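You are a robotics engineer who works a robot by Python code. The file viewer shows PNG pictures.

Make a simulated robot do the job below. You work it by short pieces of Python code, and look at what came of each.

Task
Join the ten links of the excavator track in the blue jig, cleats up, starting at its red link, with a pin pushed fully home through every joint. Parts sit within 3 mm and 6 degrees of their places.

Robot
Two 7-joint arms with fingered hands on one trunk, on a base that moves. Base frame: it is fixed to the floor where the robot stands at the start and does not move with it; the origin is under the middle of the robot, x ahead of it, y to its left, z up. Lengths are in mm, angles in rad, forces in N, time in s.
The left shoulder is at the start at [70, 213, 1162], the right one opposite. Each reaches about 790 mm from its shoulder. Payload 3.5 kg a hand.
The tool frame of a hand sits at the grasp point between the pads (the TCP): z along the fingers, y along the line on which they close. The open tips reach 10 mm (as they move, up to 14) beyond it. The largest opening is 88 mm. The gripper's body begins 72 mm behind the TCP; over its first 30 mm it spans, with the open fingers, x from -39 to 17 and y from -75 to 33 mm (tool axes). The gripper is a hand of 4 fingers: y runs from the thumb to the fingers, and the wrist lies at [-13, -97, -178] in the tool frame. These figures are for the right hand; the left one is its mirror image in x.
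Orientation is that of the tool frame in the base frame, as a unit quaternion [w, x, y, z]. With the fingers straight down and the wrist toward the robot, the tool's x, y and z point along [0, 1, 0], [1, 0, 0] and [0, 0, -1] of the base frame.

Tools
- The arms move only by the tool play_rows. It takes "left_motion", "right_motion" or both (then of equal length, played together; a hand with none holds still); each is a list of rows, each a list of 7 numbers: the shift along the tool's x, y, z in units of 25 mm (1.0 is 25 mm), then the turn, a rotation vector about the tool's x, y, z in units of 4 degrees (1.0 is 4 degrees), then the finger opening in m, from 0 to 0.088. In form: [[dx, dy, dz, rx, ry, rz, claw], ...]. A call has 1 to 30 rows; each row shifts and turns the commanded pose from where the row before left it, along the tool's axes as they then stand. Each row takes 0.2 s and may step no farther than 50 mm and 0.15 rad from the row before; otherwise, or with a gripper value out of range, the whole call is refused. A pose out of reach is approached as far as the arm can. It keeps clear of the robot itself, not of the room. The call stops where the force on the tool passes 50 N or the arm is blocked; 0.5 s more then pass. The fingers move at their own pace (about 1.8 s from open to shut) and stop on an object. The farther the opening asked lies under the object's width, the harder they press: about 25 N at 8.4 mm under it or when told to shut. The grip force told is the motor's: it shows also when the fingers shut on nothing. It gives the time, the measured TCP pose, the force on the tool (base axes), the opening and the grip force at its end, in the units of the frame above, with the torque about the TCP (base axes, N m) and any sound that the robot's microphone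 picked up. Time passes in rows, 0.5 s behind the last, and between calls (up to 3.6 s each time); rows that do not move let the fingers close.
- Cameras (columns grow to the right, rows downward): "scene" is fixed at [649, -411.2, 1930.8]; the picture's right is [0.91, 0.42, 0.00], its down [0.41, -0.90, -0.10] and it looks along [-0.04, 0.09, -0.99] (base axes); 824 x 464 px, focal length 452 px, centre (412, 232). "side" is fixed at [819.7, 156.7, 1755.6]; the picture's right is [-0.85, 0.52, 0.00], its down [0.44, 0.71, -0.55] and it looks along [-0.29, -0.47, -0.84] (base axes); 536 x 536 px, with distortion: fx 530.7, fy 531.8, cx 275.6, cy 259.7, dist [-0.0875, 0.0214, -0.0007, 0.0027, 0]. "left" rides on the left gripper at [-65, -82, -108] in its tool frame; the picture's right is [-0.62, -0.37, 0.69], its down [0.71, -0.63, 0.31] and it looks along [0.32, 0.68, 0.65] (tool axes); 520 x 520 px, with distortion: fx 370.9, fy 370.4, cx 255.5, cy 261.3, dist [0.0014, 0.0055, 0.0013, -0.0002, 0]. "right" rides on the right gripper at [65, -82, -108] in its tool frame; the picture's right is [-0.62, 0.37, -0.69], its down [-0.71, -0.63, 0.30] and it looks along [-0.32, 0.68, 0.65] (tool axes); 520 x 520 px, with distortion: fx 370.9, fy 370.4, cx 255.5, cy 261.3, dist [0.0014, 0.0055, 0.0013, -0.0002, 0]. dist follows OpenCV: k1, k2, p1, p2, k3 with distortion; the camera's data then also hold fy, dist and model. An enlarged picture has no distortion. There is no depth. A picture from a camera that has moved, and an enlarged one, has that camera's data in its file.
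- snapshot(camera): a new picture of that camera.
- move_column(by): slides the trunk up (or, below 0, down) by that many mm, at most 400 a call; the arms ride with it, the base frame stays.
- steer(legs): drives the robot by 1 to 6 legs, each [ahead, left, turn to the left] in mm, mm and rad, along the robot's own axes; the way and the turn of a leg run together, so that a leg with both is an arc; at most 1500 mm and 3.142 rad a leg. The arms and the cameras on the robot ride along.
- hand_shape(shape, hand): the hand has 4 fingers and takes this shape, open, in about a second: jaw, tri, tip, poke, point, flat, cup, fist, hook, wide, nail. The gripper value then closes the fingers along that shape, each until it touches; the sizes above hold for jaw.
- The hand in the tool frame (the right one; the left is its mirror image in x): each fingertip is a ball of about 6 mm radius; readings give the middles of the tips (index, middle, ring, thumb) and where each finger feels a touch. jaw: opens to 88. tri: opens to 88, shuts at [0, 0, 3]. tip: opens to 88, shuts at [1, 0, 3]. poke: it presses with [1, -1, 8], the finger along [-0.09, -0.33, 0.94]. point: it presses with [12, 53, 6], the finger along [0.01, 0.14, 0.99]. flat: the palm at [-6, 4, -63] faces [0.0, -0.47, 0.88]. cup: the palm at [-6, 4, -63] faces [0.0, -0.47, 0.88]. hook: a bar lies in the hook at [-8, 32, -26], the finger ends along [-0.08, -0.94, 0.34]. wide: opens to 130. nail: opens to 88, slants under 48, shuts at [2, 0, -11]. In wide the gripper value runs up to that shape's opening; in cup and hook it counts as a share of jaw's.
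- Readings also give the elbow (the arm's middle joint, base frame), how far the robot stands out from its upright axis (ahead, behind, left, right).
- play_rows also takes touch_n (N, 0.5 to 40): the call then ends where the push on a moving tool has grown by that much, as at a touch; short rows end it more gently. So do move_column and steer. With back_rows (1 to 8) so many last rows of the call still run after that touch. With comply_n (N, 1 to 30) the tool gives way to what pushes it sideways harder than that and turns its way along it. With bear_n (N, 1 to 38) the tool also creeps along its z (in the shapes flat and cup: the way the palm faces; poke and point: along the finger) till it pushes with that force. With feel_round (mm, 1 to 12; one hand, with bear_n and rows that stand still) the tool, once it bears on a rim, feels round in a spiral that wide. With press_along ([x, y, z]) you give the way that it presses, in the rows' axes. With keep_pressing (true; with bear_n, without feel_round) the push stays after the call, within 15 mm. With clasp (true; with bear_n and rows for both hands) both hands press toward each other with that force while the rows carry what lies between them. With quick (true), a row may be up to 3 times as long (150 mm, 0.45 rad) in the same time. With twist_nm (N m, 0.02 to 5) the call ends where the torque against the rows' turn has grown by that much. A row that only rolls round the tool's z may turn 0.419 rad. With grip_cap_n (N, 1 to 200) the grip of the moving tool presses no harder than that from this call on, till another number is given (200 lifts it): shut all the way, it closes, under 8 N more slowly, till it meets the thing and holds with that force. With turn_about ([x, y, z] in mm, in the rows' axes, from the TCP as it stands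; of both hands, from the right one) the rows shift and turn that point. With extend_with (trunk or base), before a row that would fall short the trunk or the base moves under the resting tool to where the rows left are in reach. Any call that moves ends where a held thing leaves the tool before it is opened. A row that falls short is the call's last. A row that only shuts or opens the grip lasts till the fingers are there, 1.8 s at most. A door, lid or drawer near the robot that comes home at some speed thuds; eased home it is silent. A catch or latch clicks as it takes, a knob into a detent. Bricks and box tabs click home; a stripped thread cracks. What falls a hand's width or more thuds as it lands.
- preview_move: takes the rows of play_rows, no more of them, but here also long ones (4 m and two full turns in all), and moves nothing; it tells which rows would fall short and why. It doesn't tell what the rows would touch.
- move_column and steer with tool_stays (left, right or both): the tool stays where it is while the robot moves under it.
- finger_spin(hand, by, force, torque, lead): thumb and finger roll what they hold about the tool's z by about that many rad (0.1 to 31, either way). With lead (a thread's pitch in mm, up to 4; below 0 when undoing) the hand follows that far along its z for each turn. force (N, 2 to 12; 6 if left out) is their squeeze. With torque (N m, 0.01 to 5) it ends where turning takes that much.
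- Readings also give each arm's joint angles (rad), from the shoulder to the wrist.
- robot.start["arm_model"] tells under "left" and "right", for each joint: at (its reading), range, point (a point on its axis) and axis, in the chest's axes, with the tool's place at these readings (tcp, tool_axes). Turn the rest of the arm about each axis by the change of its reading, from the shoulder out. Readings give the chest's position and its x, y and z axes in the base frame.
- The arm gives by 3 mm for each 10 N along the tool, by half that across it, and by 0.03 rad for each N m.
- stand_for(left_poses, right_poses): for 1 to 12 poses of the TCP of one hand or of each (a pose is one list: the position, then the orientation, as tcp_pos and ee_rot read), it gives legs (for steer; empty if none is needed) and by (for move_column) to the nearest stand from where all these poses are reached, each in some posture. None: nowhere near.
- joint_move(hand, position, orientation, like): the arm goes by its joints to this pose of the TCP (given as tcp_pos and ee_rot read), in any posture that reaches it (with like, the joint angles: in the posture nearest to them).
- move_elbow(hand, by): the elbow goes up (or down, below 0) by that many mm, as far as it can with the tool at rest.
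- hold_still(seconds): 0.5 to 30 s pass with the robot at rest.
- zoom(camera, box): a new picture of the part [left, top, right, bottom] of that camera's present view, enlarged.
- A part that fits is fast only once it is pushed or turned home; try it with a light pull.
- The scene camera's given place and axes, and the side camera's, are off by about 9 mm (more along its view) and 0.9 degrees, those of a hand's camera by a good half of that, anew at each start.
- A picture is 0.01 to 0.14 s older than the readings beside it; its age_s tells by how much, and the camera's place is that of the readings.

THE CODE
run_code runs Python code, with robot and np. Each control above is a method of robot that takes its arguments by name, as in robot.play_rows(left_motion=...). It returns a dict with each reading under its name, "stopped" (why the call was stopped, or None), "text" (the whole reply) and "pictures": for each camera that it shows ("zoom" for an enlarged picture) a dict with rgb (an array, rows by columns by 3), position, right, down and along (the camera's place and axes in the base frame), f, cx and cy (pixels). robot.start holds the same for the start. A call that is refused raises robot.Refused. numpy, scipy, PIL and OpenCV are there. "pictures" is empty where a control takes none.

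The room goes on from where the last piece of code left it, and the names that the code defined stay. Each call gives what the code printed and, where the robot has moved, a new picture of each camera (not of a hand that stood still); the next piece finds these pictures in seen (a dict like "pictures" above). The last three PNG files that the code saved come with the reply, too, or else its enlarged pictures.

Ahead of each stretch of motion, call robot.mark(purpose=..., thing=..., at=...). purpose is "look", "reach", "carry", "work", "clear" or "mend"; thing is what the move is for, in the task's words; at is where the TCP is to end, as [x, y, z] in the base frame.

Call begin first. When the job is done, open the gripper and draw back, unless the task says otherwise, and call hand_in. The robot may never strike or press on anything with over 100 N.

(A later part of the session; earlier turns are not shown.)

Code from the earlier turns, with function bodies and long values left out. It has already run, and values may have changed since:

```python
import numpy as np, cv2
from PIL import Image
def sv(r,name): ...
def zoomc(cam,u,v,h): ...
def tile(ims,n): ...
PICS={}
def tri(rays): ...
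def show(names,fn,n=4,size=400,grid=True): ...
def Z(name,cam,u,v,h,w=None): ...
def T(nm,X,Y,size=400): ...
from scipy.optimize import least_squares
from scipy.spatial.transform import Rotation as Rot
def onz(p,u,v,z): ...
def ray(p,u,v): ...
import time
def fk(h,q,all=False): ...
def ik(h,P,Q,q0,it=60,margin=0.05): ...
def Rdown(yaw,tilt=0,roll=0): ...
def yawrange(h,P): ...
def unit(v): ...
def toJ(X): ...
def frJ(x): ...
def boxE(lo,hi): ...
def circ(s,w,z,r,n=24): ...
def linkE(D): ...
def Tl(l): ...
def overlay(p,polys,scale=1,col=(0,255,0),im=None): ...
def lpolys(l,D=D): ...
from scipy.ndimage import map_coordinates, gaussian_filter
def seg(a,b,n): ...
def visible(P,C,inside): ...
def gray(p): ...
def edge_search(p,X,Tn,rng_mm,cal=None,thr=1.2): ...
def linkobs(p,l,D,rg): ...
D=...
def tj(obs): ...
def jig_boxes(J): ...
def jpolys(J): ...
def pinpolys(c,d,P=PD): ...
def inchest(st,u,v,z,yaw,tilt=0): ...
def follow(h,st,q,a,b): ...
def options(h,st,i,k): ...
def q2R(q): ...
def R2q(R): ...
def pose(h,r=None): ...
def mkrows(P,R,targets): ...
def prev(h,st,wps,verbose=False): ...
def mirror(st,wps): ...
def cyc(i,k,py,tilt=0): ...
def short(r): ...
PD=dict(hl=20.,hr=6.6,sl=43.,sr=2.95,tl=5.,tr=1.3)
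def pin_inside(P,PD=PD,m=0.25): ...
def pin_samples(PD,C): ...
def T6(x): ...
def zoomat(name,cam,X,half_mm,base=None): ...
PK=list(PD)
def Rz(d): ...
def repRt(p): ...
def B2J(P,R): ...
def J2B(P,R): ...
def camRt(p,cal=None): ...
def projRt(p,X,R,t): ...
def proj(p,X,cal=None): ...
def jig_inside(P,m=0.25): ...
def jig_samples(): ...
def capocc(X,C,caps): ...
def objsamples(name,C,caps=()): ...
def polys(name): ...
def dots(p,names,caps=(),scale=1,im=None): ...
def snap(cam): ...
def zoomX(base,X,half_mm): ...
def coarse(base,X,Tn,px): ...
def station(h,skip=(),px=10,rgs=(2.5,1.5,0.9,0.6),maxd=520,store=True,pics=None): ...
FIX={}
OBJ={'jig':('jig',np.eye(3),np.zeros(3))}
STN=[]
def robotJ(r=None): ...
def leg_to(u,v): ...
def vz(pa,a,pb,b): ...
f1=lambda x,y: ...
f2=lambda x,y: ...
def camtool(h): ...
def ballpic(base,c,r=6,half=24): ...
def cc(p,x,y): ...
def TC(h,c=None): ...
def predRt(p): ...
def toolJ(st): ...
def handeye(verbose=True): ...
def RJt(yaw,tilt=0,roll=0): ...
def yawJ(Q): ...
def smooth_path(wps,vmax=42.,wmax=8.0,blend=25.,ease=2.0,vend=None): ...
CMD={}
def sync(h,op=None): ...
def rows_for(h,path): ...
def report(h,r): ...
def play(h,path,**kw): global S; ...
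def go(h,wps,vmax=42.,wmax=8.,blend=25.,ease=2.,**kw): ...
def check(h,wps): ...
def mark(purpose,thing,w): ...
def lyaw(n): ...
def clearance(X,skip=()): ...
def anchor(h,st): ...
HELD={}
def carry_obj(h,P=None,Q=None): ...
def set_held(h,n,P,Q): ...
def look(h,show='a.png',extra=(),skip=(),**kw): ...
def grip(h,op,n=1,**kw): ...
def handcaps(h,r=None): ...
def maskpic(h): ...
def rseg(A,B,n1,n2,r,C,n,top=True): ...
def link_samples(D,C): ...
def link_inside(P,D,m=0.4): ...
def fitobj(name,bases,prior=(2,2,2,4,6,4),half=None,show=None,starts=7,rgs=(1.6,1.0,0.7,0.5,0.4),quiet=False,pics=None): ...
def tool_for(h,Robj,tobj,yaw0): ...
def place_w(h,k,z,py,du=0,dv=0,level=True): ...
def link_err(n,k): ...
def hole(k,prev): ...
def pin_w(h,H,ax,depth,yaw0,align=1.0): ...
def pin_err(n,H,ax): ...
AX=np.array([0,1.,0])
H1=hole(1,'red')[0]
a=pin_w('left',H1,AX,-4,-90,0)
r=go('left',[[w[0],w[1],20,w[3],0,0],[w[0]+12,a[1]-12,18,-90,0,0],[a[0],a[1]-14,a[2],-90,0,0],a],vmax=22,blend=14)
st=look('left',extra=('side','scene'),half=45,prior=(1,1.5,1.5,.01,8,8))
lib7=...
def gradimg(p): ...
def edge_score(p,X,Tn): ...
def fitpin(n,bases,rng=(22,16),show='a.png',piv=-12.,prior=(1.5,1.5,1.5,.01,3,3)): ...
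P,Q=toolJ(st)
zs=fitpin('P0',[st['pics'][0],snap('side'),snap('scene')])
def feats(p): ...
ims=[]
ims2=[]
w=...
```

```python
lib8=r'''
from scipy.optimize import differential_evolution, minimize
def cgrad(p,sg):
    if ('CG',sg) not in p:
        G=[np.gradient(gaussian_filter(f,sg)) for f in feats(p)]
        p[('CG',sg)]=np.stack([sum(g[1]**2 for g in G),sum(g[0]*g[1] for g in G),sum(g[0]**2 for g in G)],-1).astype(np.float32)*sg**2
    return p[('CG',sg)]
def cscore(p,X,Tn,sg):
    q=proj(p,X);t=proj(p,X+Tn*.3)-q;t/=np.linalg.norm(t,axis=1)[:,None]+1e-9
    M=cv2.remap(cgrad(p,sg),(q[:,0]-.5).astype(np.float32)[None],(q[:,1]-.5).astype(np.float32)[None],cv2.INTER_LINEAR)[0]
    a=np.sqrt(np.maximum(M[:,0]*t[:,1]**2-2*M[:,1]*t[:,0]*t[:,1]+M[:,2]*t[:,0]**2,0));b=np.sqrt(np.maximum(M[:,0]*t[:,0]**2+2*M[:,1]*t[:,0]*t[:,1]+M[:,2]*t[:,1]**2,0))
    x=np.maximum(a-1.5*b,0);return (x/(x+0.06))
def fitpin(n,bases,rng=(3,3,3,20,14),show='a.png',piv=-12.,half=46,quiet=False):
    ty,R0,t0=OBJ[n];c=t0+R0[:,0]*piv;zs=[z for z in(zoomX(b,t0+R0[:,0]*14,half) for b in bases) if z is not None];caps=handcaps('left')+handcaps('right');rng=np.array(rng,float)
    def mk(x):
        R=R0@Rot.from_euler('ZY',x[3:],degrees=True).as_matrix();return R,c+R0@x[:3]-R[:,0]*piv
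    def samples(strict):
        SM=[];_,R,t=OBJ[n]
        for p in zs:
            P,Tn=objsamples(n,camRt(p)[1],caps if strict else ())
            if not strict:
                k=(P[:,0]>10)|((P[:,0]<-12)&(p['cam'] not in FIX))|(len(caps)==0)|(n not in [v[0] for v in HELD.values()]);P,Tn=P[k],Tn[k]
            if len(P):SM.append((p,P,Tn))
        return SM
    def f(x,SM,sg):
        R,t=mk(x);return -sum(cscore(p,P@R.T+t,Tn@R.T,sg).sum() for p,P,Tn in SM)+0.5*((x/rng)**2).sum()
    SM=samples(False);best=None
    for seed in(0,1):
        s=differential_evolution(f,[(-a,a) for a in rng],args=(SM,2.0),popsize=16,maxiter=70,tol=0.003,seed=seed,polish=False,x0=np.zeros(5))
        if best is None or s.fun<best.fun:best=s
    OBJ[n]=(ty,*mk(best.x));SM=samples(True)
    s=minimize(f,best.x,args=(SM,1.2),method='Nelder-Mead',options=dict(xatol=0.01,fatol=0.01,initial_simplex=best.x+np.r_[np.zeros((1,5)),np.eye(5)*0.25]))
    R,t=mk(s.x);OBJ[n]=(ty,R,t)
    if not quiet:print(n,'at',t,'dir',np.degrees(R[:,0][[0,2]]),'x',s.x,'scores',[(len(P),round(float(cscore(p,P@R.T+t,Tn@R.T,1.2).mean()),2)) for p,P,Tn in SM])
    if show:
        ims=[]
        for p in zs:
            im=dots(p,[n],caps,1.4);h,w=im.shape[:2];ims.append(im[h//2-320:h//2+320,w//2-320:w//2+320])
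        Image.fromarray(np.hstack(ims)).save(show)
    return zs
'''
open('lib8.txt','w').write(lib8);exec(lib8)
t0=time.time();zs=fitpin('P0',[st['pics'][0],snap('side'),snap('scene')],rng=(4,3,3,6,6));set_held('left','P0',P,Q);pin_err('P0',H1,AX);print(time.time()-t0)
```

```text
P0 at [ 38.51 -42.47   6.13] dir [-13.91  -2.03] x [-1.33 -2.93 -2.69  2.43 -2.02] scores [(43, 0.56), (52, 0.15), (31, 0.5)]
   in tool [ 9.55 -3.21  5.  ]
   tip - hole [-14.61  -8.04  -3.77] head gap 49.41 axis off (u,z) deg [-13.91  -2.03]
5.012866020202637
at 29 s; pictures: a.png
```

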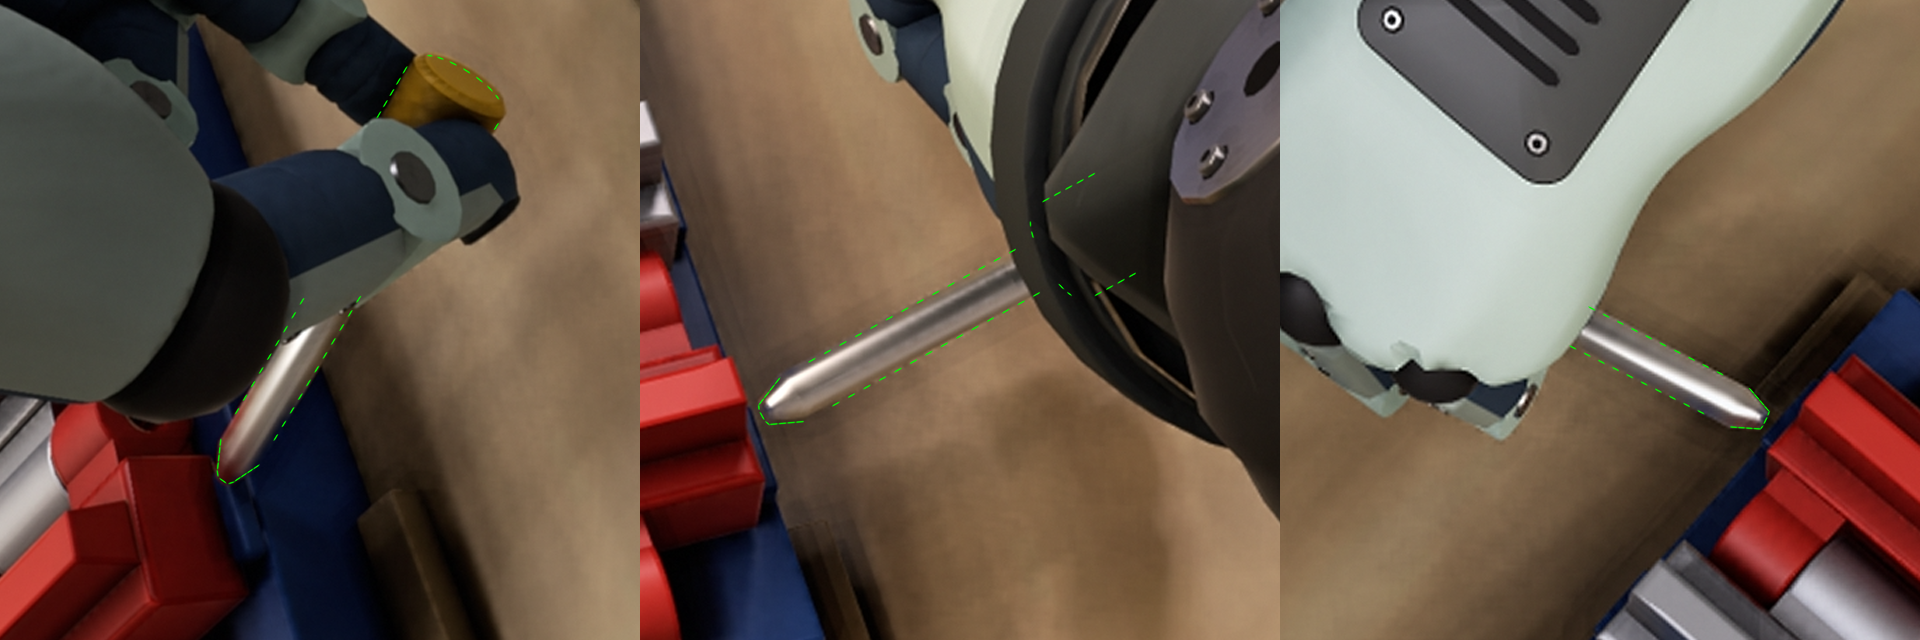

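```python
items=[]
for j in range(1,10):
    for c in('scene','side'):
        p=PICS['p%d%s'%(j,c)];p['Rt']=FIX[c];items.append((j,p))
for s_ in STN:
    for p in s_['pics'][1:]:
        p['Rt']=(s_['R'],s_['t'])
        for j in (1,2,3,4,8,9):
            t=OBJ['P%d'%j][2];q=proj(p,t+[0,12,0])[0]
            if 40<(t-s_['t'])@s_['R'][:,2]<330 and 100<q[0]<420 and 100<q[1]<420:items.append((j,p))
print(len(items))
def f(x):
    Pd=dict(zip(PK,x[:6]));sc=0
    for j,p in items:
        _,R,t=OBJ['P%d'%j];t=t+[0,x[6],x[7]];P,Tn=pin_samples(Pd,(camRt(p)[1]-t)@R);sc+=cscore(p,P@R.T+t,Tn@R.T,1.4).sum()
    return -sc
for sr in(2.4,2.6,2.8,3.0):print(sr,f([20,6.57,42.7,sr,4,1.3,0,0]))
x0=np.array([20,6.57,42.7,2.7,4,1.2,0,0]);s=minimize(f,x0,method='Powell',options=dict(xtol=0.01,ftol=1e-4),bounds=[(a-.8,a+.8) for a in x0]);print(s.x,s.fun)
```

```text
22
2.4 -789.5078844286005
2.6 -798.4901428333446
2.8 -825.7663727862541
3.0 -844.2989678090657
[19.71  6.36 42.01  2.96  4.17  1.99 -0.68  0.06] -910.6217952826242
at 29 s; pictures: none, as the robot has not moved
```

```python
ims=[]
for s_ in STN[-3:-1]:
    for p in s_['pics'][1:]:
        q=proj(p,OBJ['P1'][2]+[0,15,0])[0]
        if 0<q[0]<520 and 0<q[1]<520 and len(ims)<2:ims.append(dots(p,['P1'],(),1.6)[:800,:800])
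for c in('scene','side'):
    p=zoomX(snap(c),OBJ['P4'][2]+[0,12,0],36);im=dots(p,['P4'],(),1.8);h,w=im.shape[:2];ims.append(im[h//2-400:h//2+400,w//2-400:w//2+400])
Image.fromarray(tile(ims,2)).save('a.png')
```

```text
at 29 s; pictures: a.png
```

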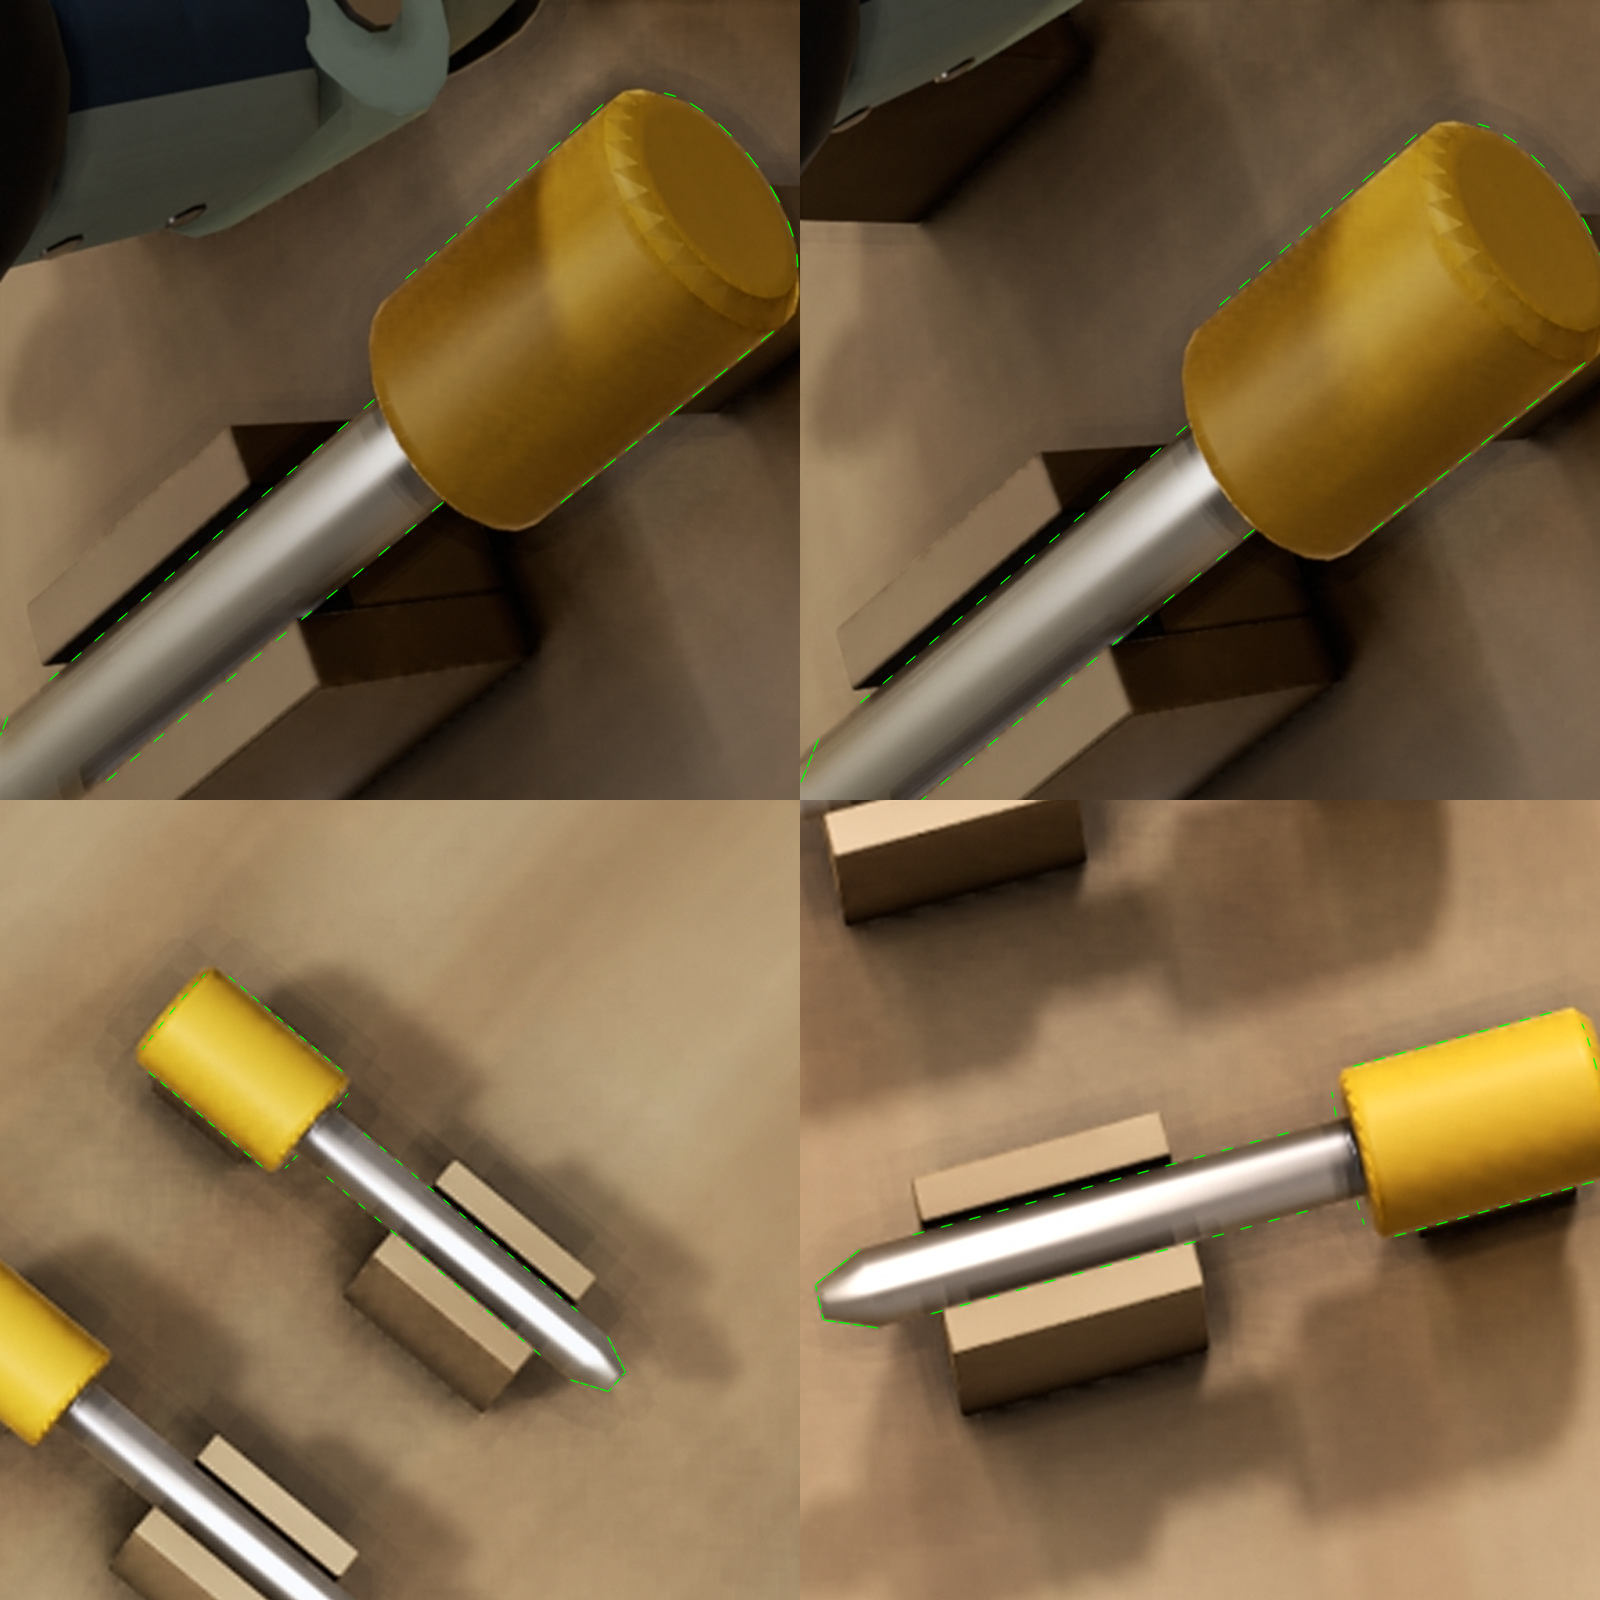

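```python
PD.update(sl=43.3,hr=6.5,hl=20.0,sr=2.98)
for j in range(1,10):
    ty,R,t=OBJ['P%d'%j];OBJ['P%d'%j]=(ty,R,t-[0,0.65,0])
def pin_samples(PD,C):
    S_=[];d=unit([0,C[1],C[2]]);n=np.array([0,d[2],-d[1]]);ex=np.array([1.,0,0])
    for g in(-1,1):
        S_+=[seg(-PD['hl']*ex+g*n*PD['hr'],g*n*PD['hr'],10),seg(g*n*(PD['sr']-.1),(PD['sl']-PD['tl'])*ex+g*n*(PD['sr']-.1),16),seg((PD['sl']-PD['tl'])*ex+g*n*(PD['sr']-.1),PD['sl']*ex+g*n*(PD['tr']-.1),4)]
    for x,r,out,bv in((-PD['hl'],PD['hr'],-1,1.3),(0,PD['hr'],1,0.6),(PD['sl'],PD['tr'],1,0.2)):
        front=out*(C[0]-x)>0;sg=-1 if front else 1;ca=abs(C[0]-x)/np.linalg.norm(C-x*ex);sa=np.sqrt(1-ca*ca)
        t=np.radians(np.linspace(-55,55,9 if r>2 else 3))[:,None]
        S_.append(((x-out*bv*(1-sa))*ex+(r-bv*(1-ca))*(sg*d*np.cos(t)+n*np.sin(t)),-sg*d*np.sin(t)+n*np.cos(t)))
    return np.vstack([a for a,b in S_]),np.vstack([b for a,b in S_])
zs=fitpin('P0',[st['pics'][0],snap('side'),snap('scene')],rng=(2,2,2,4,4),show=None);set_held('left','P0',P,Q);pin_err('P0',H1,AX)
a=pin_w('left',H1,AX,-4,-90);print(CMD['left']['w'],a)
mark('carry','pin 1',a)
r=go('left',[a-[0,4,0,0,0,0],a],vmax=10,wmax=6,blend=3,ease=1);print(r['left_fingertips'])
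def lookpin(h,H,ax,rng=(2.5,2.5,2.5,6,6),cams=('side','scene'),show='a.png'):
    n=HELD[h][0];carry_obj(h);st=station(h,skip=[n]);anchor(h,st);P,Q=toolJ(st);carry_obj(h,P,Q)
    fitpin(n,[st['pics'][0]]+[snap(c) for c in cams],rng=rng,show=show);set_held(h,n,P,Q);pin_err(n,H,ax);return st
st=lookpin('left',H1,AX)
```

```text
P0 at [ 38.66 -42.86   6.05] dir [-14.11  -1.87] x [-0.41 -0.09 -0.13  0.2  -0.16] scores [(49, 0.56), (58, 0.18), (34, 0.5)]
   in tool [ 9.16 -3.07  5.08]
   tip - hole [-14.77  -7.85  -3.75] head gap 49.80 axis off (u,z) deg [-14.11  -1.87]
[ 41.68 -52.04  11.13 -90.29  -0.     0.  ] [  43.39  -50.16   13.15 -104.55    1.95    0.  ]
t 30.5 left stop: None | J [ 44.33 -52.21  13.67] yaw -104.3 | err [ 0.94 -2.05  0.52] [0.17 0.08 0.28] | F [-0.2   0.67 -0.  ] | open 7.4 grip 24.7
   >> left_touch: [[-2.5, 5.2, 2.7], -, -, [-6.5, -6.0, 1.4]]
   >> left joints allow a turn about the tool's z of: [1.222, -1.222]
[[-0.9, 6.1, 2.8], [6.8, -1.8, -49.8], [21.3, -2.4, -54.3], [-9.6, -7.8, 0.8]]
left station n 476 med 0.118 tcp seen - predicted [-1.14  2.33 -1.06] rot deg [ 0.09 -0.03 -0.04]
   seen - commanded [-0.19  0.28 -0.55] [0.27 0.05 0.24]
P0 at [ 40.52 -41.83   8.54] dir [-5.99 -3.22] x [-1.67  0.8   1.4   5.8   3.45] scores [(49, 0.29), (56, 0.03), (38, 0.11)]
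   in tool [ 6.99 -4.58  4.34]
   tip - hole [-6.77 -5.77 -2.28] head gap 48.76 axis off (u,z) deg [-5.99 -3.22]
at 30 s; pictures: scene, left, side, a.png
```

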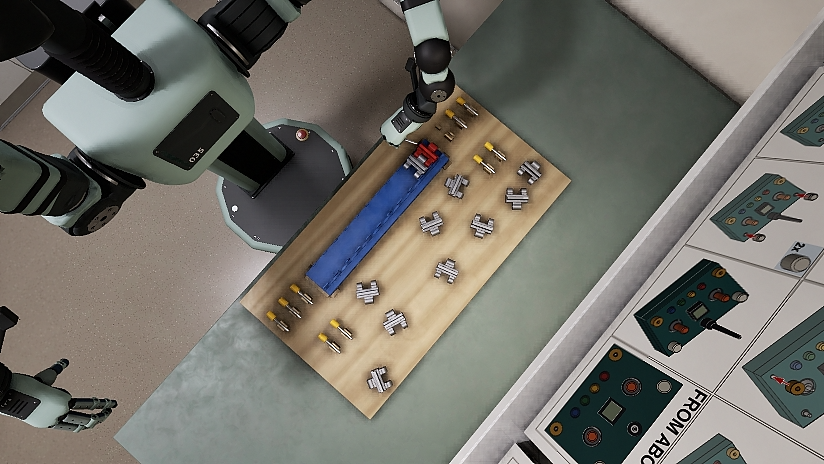

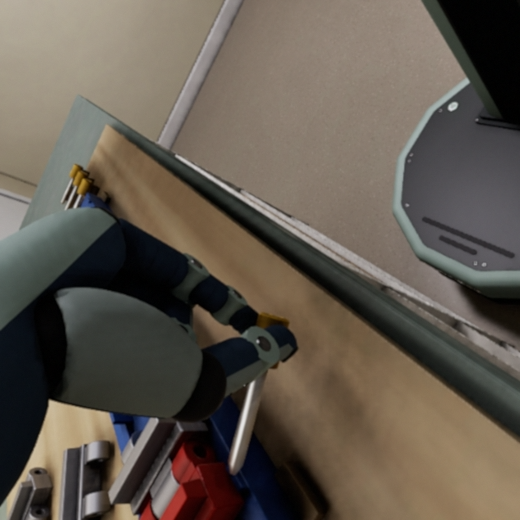

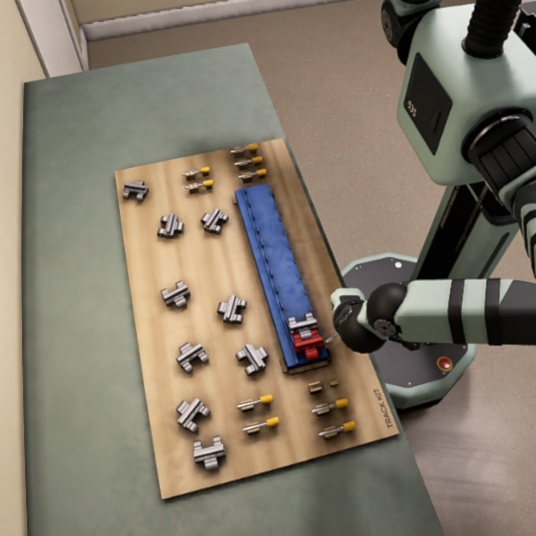

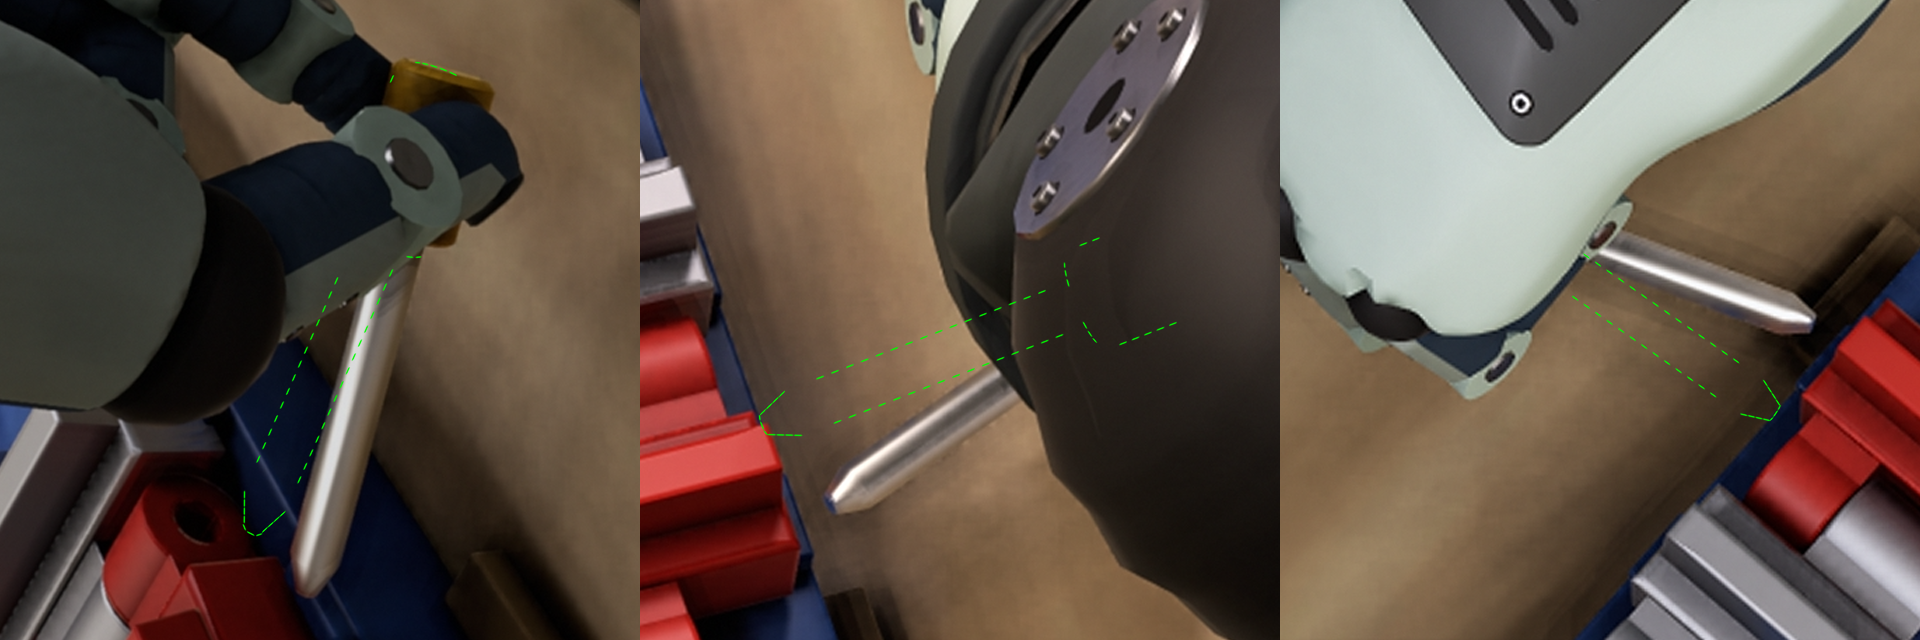

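```python
w=CMD['left']['w'].copy();a=np.array([43,-60,14,-90,0,0.])
mark('mend','pin 1',a)
r=play('left',[w+(a-w)*np.array([t,min(1,1.8*t),t,t,t,0]) for t in(.25,.55,.85,1)]+[a],grip_cap_n=6);print(r['left_fingertips'])
tp=np.array(r['left_fingertips']);d=tp[0]-tp[3];th=np.degrees(np.arctan2(d[0],d[1]));print('line angle',th)
HELD['left']=('P0',Rot.from_euler('z',-th,degrees=True).as_matrix()@np.diag([1,-1,-1.]),(tp[0]+tp[3])/2+Rot.from_euler('z',-th,degrees=True).as_matrix()@[12,2,1])
st=lookpin('left',H1,AX,rng=(3,3,3,14,10))
```

```text
t 31.9 left stop: None | J [ 45.74 -60.96  14.68] yaw -90.2 | err [ 2.74 -0.96  0.68] [-0.46 -0.06 -0.19] | F [-0.27 -0.82 -1.5 ] | open 7.6 grip 6.1
   >> left_touch: [[-1.2, 4.7, 4.3], -, -, [0.6, -6.9, 3.0]]
   >> left joints allow a turn about the tool's z of: [0.873, -0.873]
[[-1.7, 8.1, 3.2], [7.4, -1.9, -49.8], [21.3, -2.4, -54.3], [1.6, -11.9, 2.0]]
line angle -9.369385096487482
left station n 368 med 0.130 tcp seen - predicted [-1.19  2.5  -2.62] rot deg [0.89 0.1  0.02]
   seen - commanded [ 1.54  1.54 -1.95] [ 0.42  0.05 -0.17]
P0 at [ 43.92 -48.15   8.11] dir [ 9.29 -5.83] x [-1.54  2.42  0.89  0.15  6.25] scores [(30, 0.51), (59, 0.23), (37, 0.42)]
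   in tool [10.28 -0.65  4.02]
   tip - hole [  8.17 -12.59  -4.68] head gap 55.09 axis off (u,z) deg [ 9.29 -5.83]
at 32 s; pictures: scene, left, side, a.png
```

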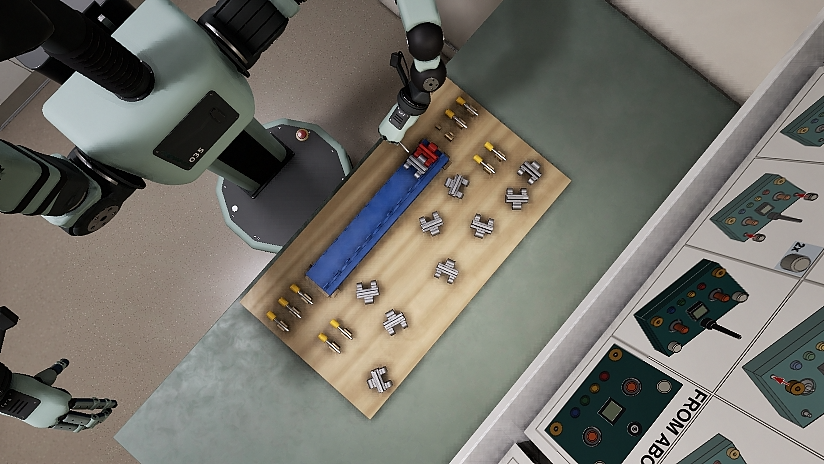

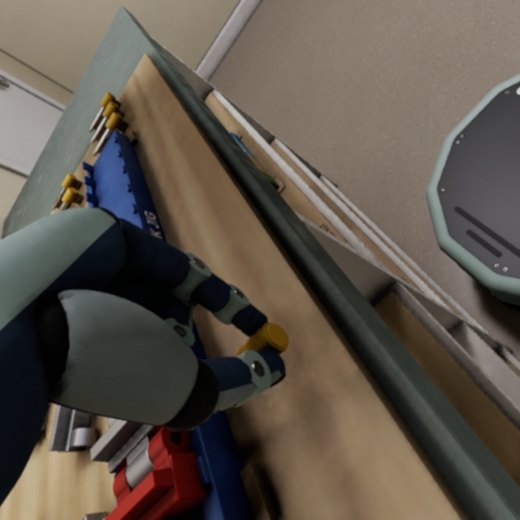

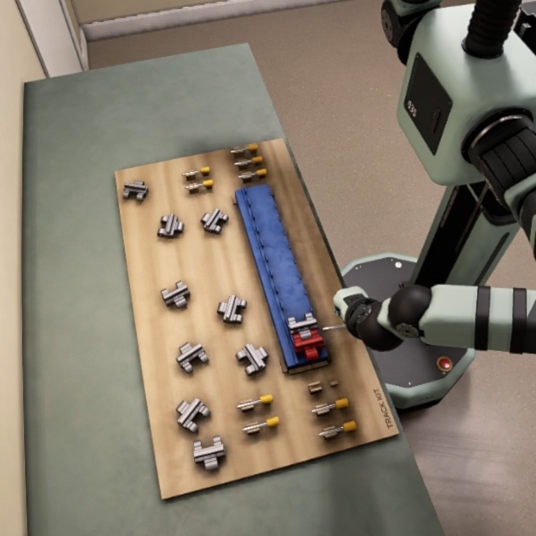

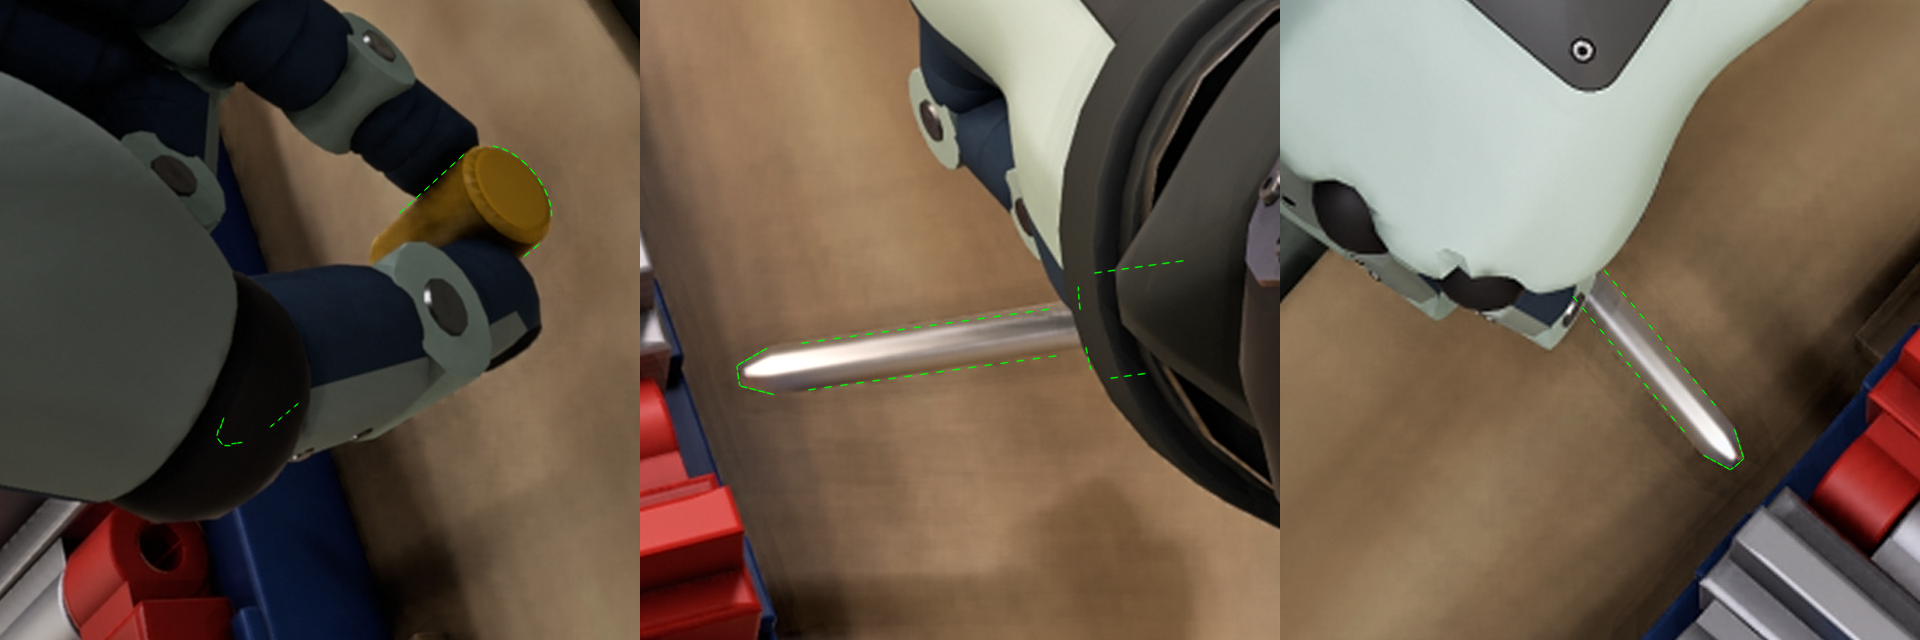

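```python
src=open('lib.txt').read()
i=src.index('def station(');stsrc=src[i:]
stsrc=stsrc.replace("[Rot.from_matrix(R0.T@R2).as_rotvec()/0.02,(t2-t0)/8])","[Rot.from_matrix(R0.T@R2).as_rotvec()/0.0012,(R2@(R0.T@(Pt0-t0))+t2-Pt0)/0.7] if h not in FIX else [ ])").replace("    names=[n for n in OBJ","    Pt0=B2J(*pose(h))[0] if h not in FIX else t0\n    names=[n for n in OBJ")
stsrc=stsrc.replace("+[Rot.from_matrix(R0.T@R2)","+([Rot.from_matrix(R0.T@R2)").replace("else [ ])","else [ ]))")
open('lib9.txt','w').write(stsrc);exec(stsrc)
_js=jig_samples
def jig_samples():
    P,Tn=_js();S_=[seg([-200,-76.8,-22.4],[620,-76.8,-22.4],110),seg([-200,326.1,-22.4],[620,326.1,-22.4],50),seg([-156.6,-110,-22.4],[-156.6,360,-22.4],40),seg([568.8,-110,-22.4],[568.8,360,-22.4],40)]
    return np.vstack([P]+[a for a,b in S_]),np.vstack([Tn]+[b for a,b in S_])
STN.pop();st=lookpin('left',H1,AX,rng=(2,2,2,4,4),show=None)
a=pin_w('left',H1,AX,-4,-90);print(CMD['left']['w'],a)
mark('carry','pin 1',a)
r=go('left',[a-[0,5,0,0,0,0],a],vmax=10,wmax=6,blend=3,ease=1);print(r['left_fingertips'])
st=lookpin('left',H1,AX)
```

```text
left station n 484 med 0.109 tcp seen - predicted [-2.46  0.17  0.11] rot deg [ 0.15 -0.04 -0.07]
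   seen - commanded [-1.27 -2.33  2.74] [-0.32 -0.1  -0.09]
P0 at [ 44.31 -48.98   8.62] dir [ 8.74 -5.36] x [ 2.03 -1.49 -2.13  0.68 -1.17] scores [(30, 0.55), (58, 0.25), (36, 0.34)]
   in tool [11.84  0.97  6.11]
   tip - hole [  8.15 -13.32  -3.83] head gap 55.92 axis off (u,z) deg [ 8.74 -5.36]
[ 43.28 -60.79  14.79 -90.26   0.     0.  ] [ 43.63 -52.71  13.42 -81.5    5.13   0.  ]
t 33.1 left stop: None | J [ 46.51 -53.13  13.67] yaw -81.6 | err [ 2.88 -0.42  0.25] [-0.08  0.03 -0.05] | F [ 0.81 -0.59  0.2 ] | open 8.7 grip 5.9
   >> left_touch: [[-0.8, 4.5, 3.9], -, -, [-1.2, -6.9, 3.6]]
   >> left joints allow a turn about the tool's z of: [1.047, -0.698]
[[-1.4, 7.9, 3.2], [7.4, -1.9, -49.8], [21.3, -2.4, -54.3], [-1.1, -12.5, 2.3]]
left station n 868 med 0.170 tcp seen - predicted [-2.28  0.24 -0.1 ] rot deg [ 0.14 -0.    0.05]
   seen - commanded [ 0.6  -0.18  0.15] [ 0.05  0.02 -0.  ]
P0 at [ 42.31 -41.1    8.1 ] dir [-6.45 -1.41] x [-0.48 -0.29 -0.14  6.45  1.56] scores [(37, 0.43), (63, 0.41), (39, 0.4)]
   in tool [11.4  -0.16  6.53]
   tip - hole [-5.33 -5.03 -1.36] head gap 48.04 axis off (u,z) deg [-6.45 -1.41]
at 33 s; pictures: scene, left, side, a.png
```

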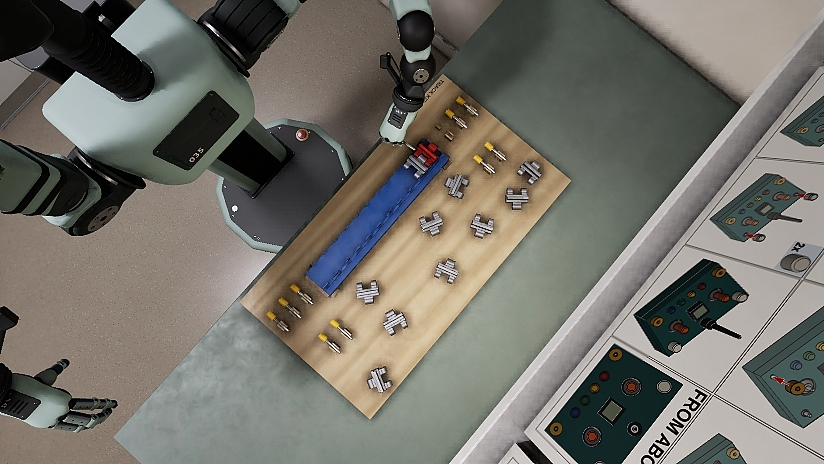

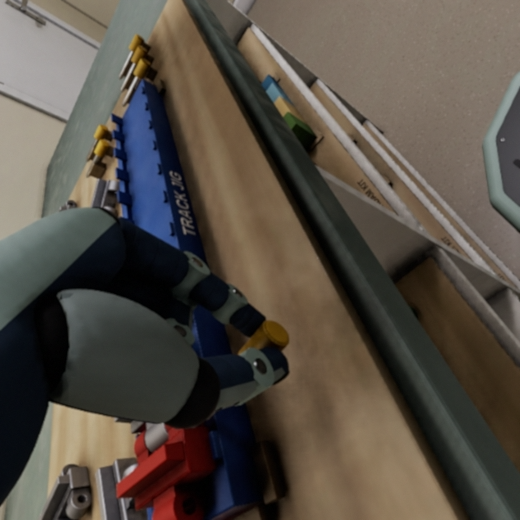

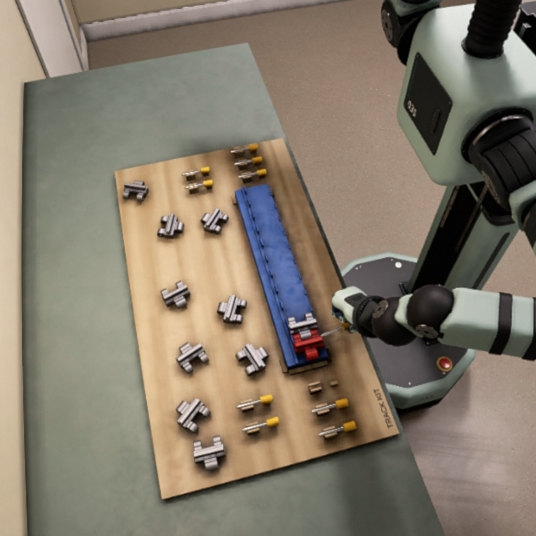

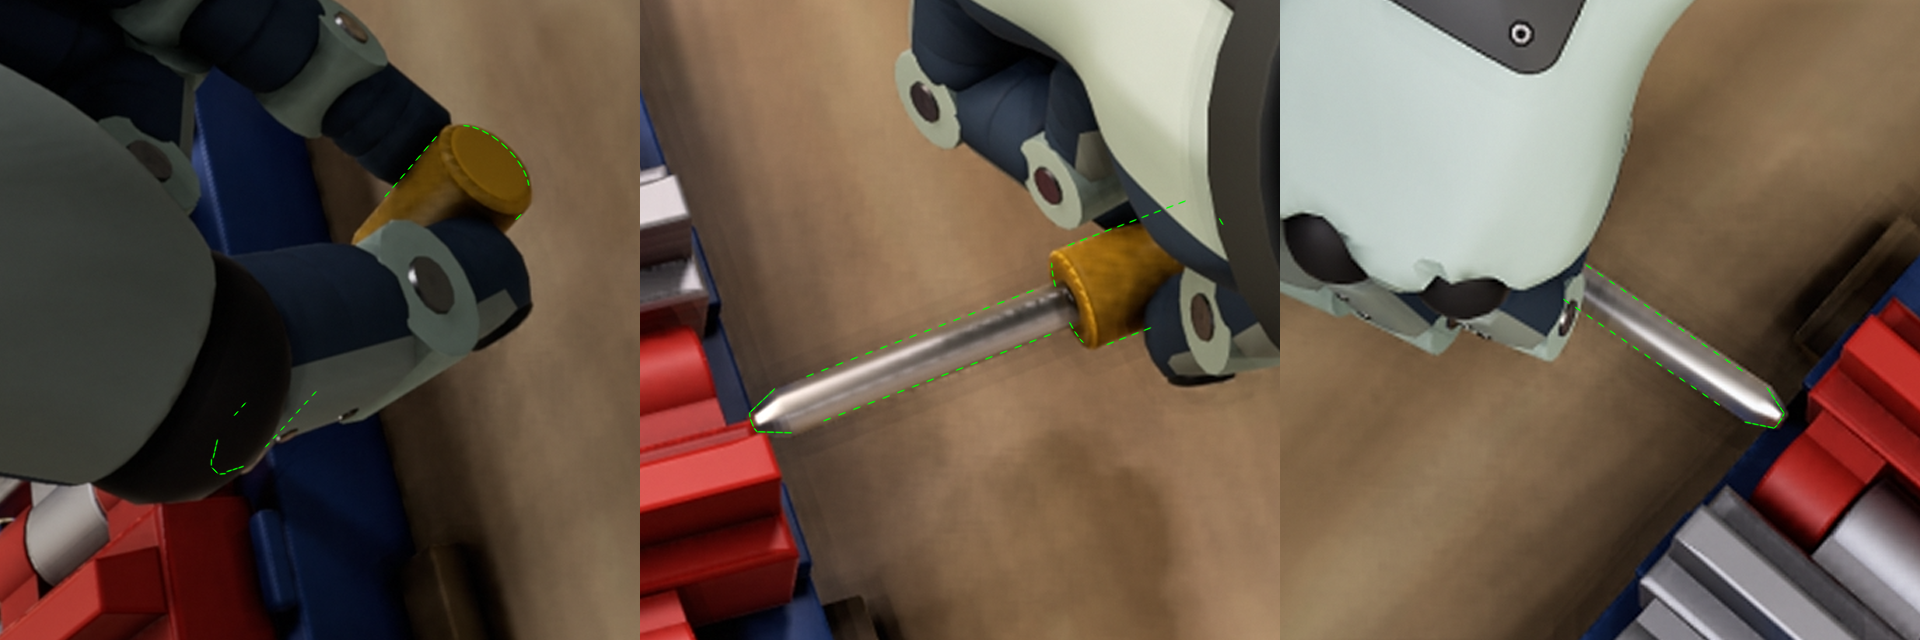

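```python
a=pin_w('left',H1,AX,-3,-90);print(CMD['left']['w'],a)
r=go('left',[a],vmax=6,wmax=4,blend=3,ease=1);print(r['left_fingertips'])
st=lookpin('left',H1,AX)
```

```text
[ 44.23 -52.89  13.57 -81.5    5.13   0.  ] [ 43.35 -51.43  13.56 -87.97   6.6    0.  ]
t 34.1 left stop: None | J [ 44.23 -51.5   14.68] yaw -87.9 | err [ 0.87 -0.08  1.11] [-0.19  0.37  0.09] | F [ 0.37 -0.2  -0.  ] | open 8.7 grip 6.2
   >> left_touch: [[-0.8, 4.1, 4.0], -, -, [-0.8, -7.0, 3.0]]
   >> left joints allow a turn about the tool's z of: [0.873, -0.873]
[[-1.4, 7.9, 3.2], [7.4, -1.9, -49.8], [21.3, -2.4, -54.3], [-1.1, -12.5, 2.3]]
left station n 550 med 0.104 tcp seen - predicted [-1.53 -0.05 -0.24] rot deg [ 0.08 -0.15 -0.  ]
   seen - commanded [-0.65 -0.13  0.87] [-0.11  0.22  0.08]
P0 at [ 42.19 -38.88   8.61] dir [-1.06  0.23] x [ 0.63 -0.34 -0.69  0.98 -0.33] scores [(39, 0.51), (64, 0.36), (41, 0.52)]
   in tool [11.95 -0.01  7.22]
   tip - hole [-1.37 -2.52  0.4 ] head gap 45.81 axis off (u,z) deg [-1.06  0.23]
at 34 s; pictures: scene, left, side, a.png
```

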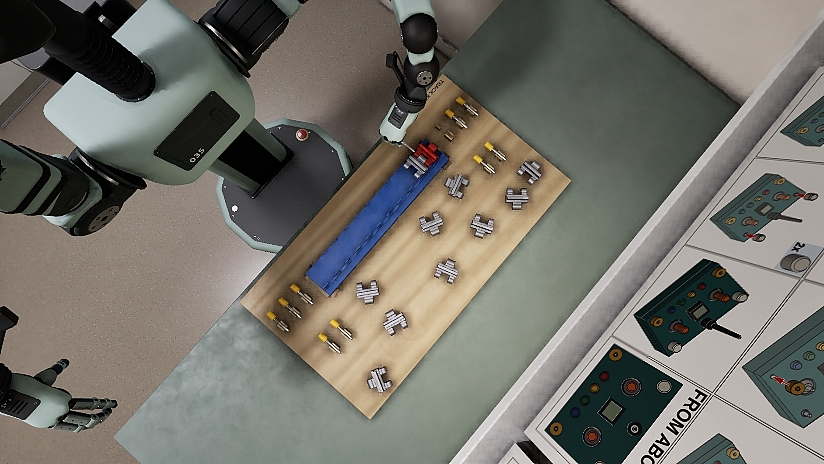

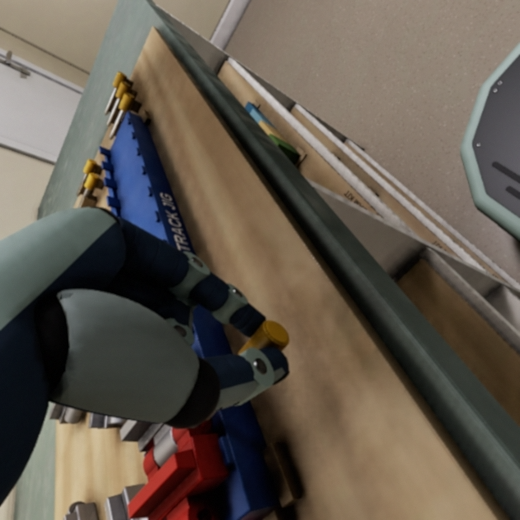

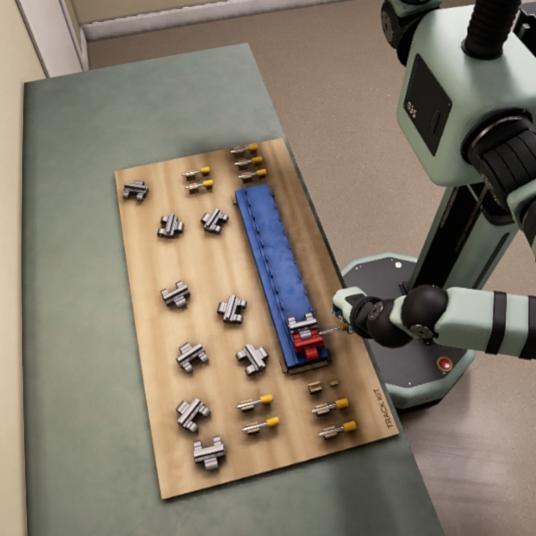

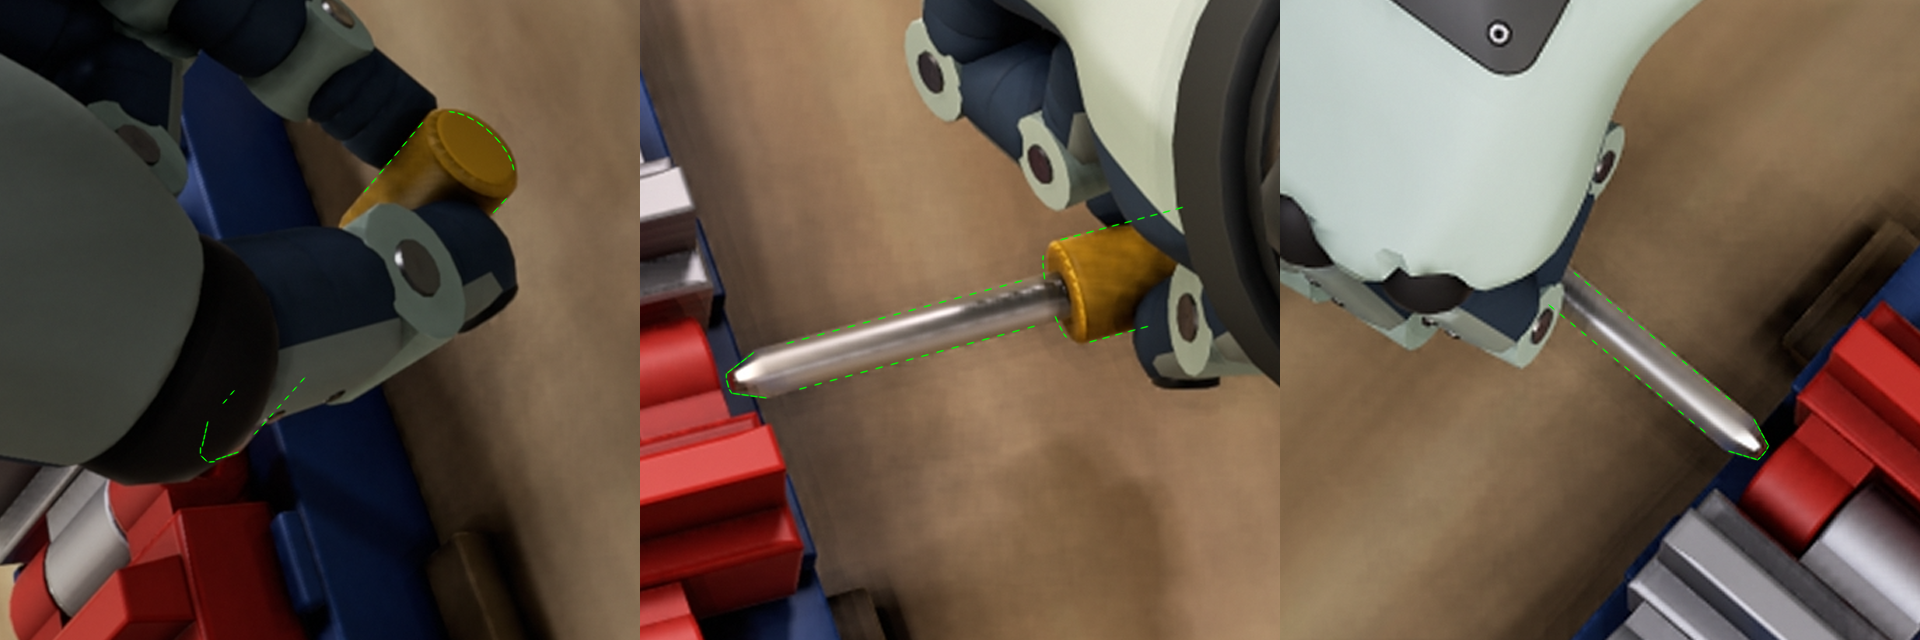

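```python
mark('work','pin 1',pin_w('left',H1,AX,PD['sl'],-90))
a=pin_w('left',H1,AX,0,-90);dv=np.array([0,1,0,0,0,0.])
r=play('left',[a+dv*d for d in(-1.5,1,4,8,12,16,20,24,28,32,36)],touch_n=4);print(r['left_fingertips'])
st=lookpin('left',H1,AX,rng=(4,2.5,2.5,6,6))
```

```text
t 36.8 left stop: None | J [ 45.17 -14.08  13.36] yaw -88.8 | err [ 2.16 -1.05 -0.9 ] [-0.1  -0.18  0.11] | F [ 0.56 -0.46 -0.6 ] | open 9.1 grip 6.1
   >> left_touch: [[-1.1, 4.8, 3.7], -, -, [-1.3, -5.9, 3.5]]
   >> left joints allow a turn about the tool's z of: [1.571, -1.222]
[[-1.4, 9.3, 3.2], [7.4, -1.9, -49.8], [21.3, -2.4, -54.3], [-0.9, -10.6, 2.5]]
left station n 851 med 0.171 tcp seen - predicted [-1.25  1.86 -0.22] rot deg [ 0.03 -0.01 -0.06]
   seen - commanded [ 0.91  0.8  -1.13] [-0.07 -0.19  0.04]
P0 at [43.55 -0.53  7.62] dir [-2.25 -1.91] x [-0.95 -0.33  0.76  2.19  1.86] scores [(16, 0.81), (24, 0.34), (1, 0.0)]
   in tool [11.04 -0.16  6.74]
   tip - hole [-0.91 35.78 -2.22] head gap 7.47 axis off (u,z) deg [-2.25 -1.91]
at 37 s; pictures: scene, left, side, a.png
```

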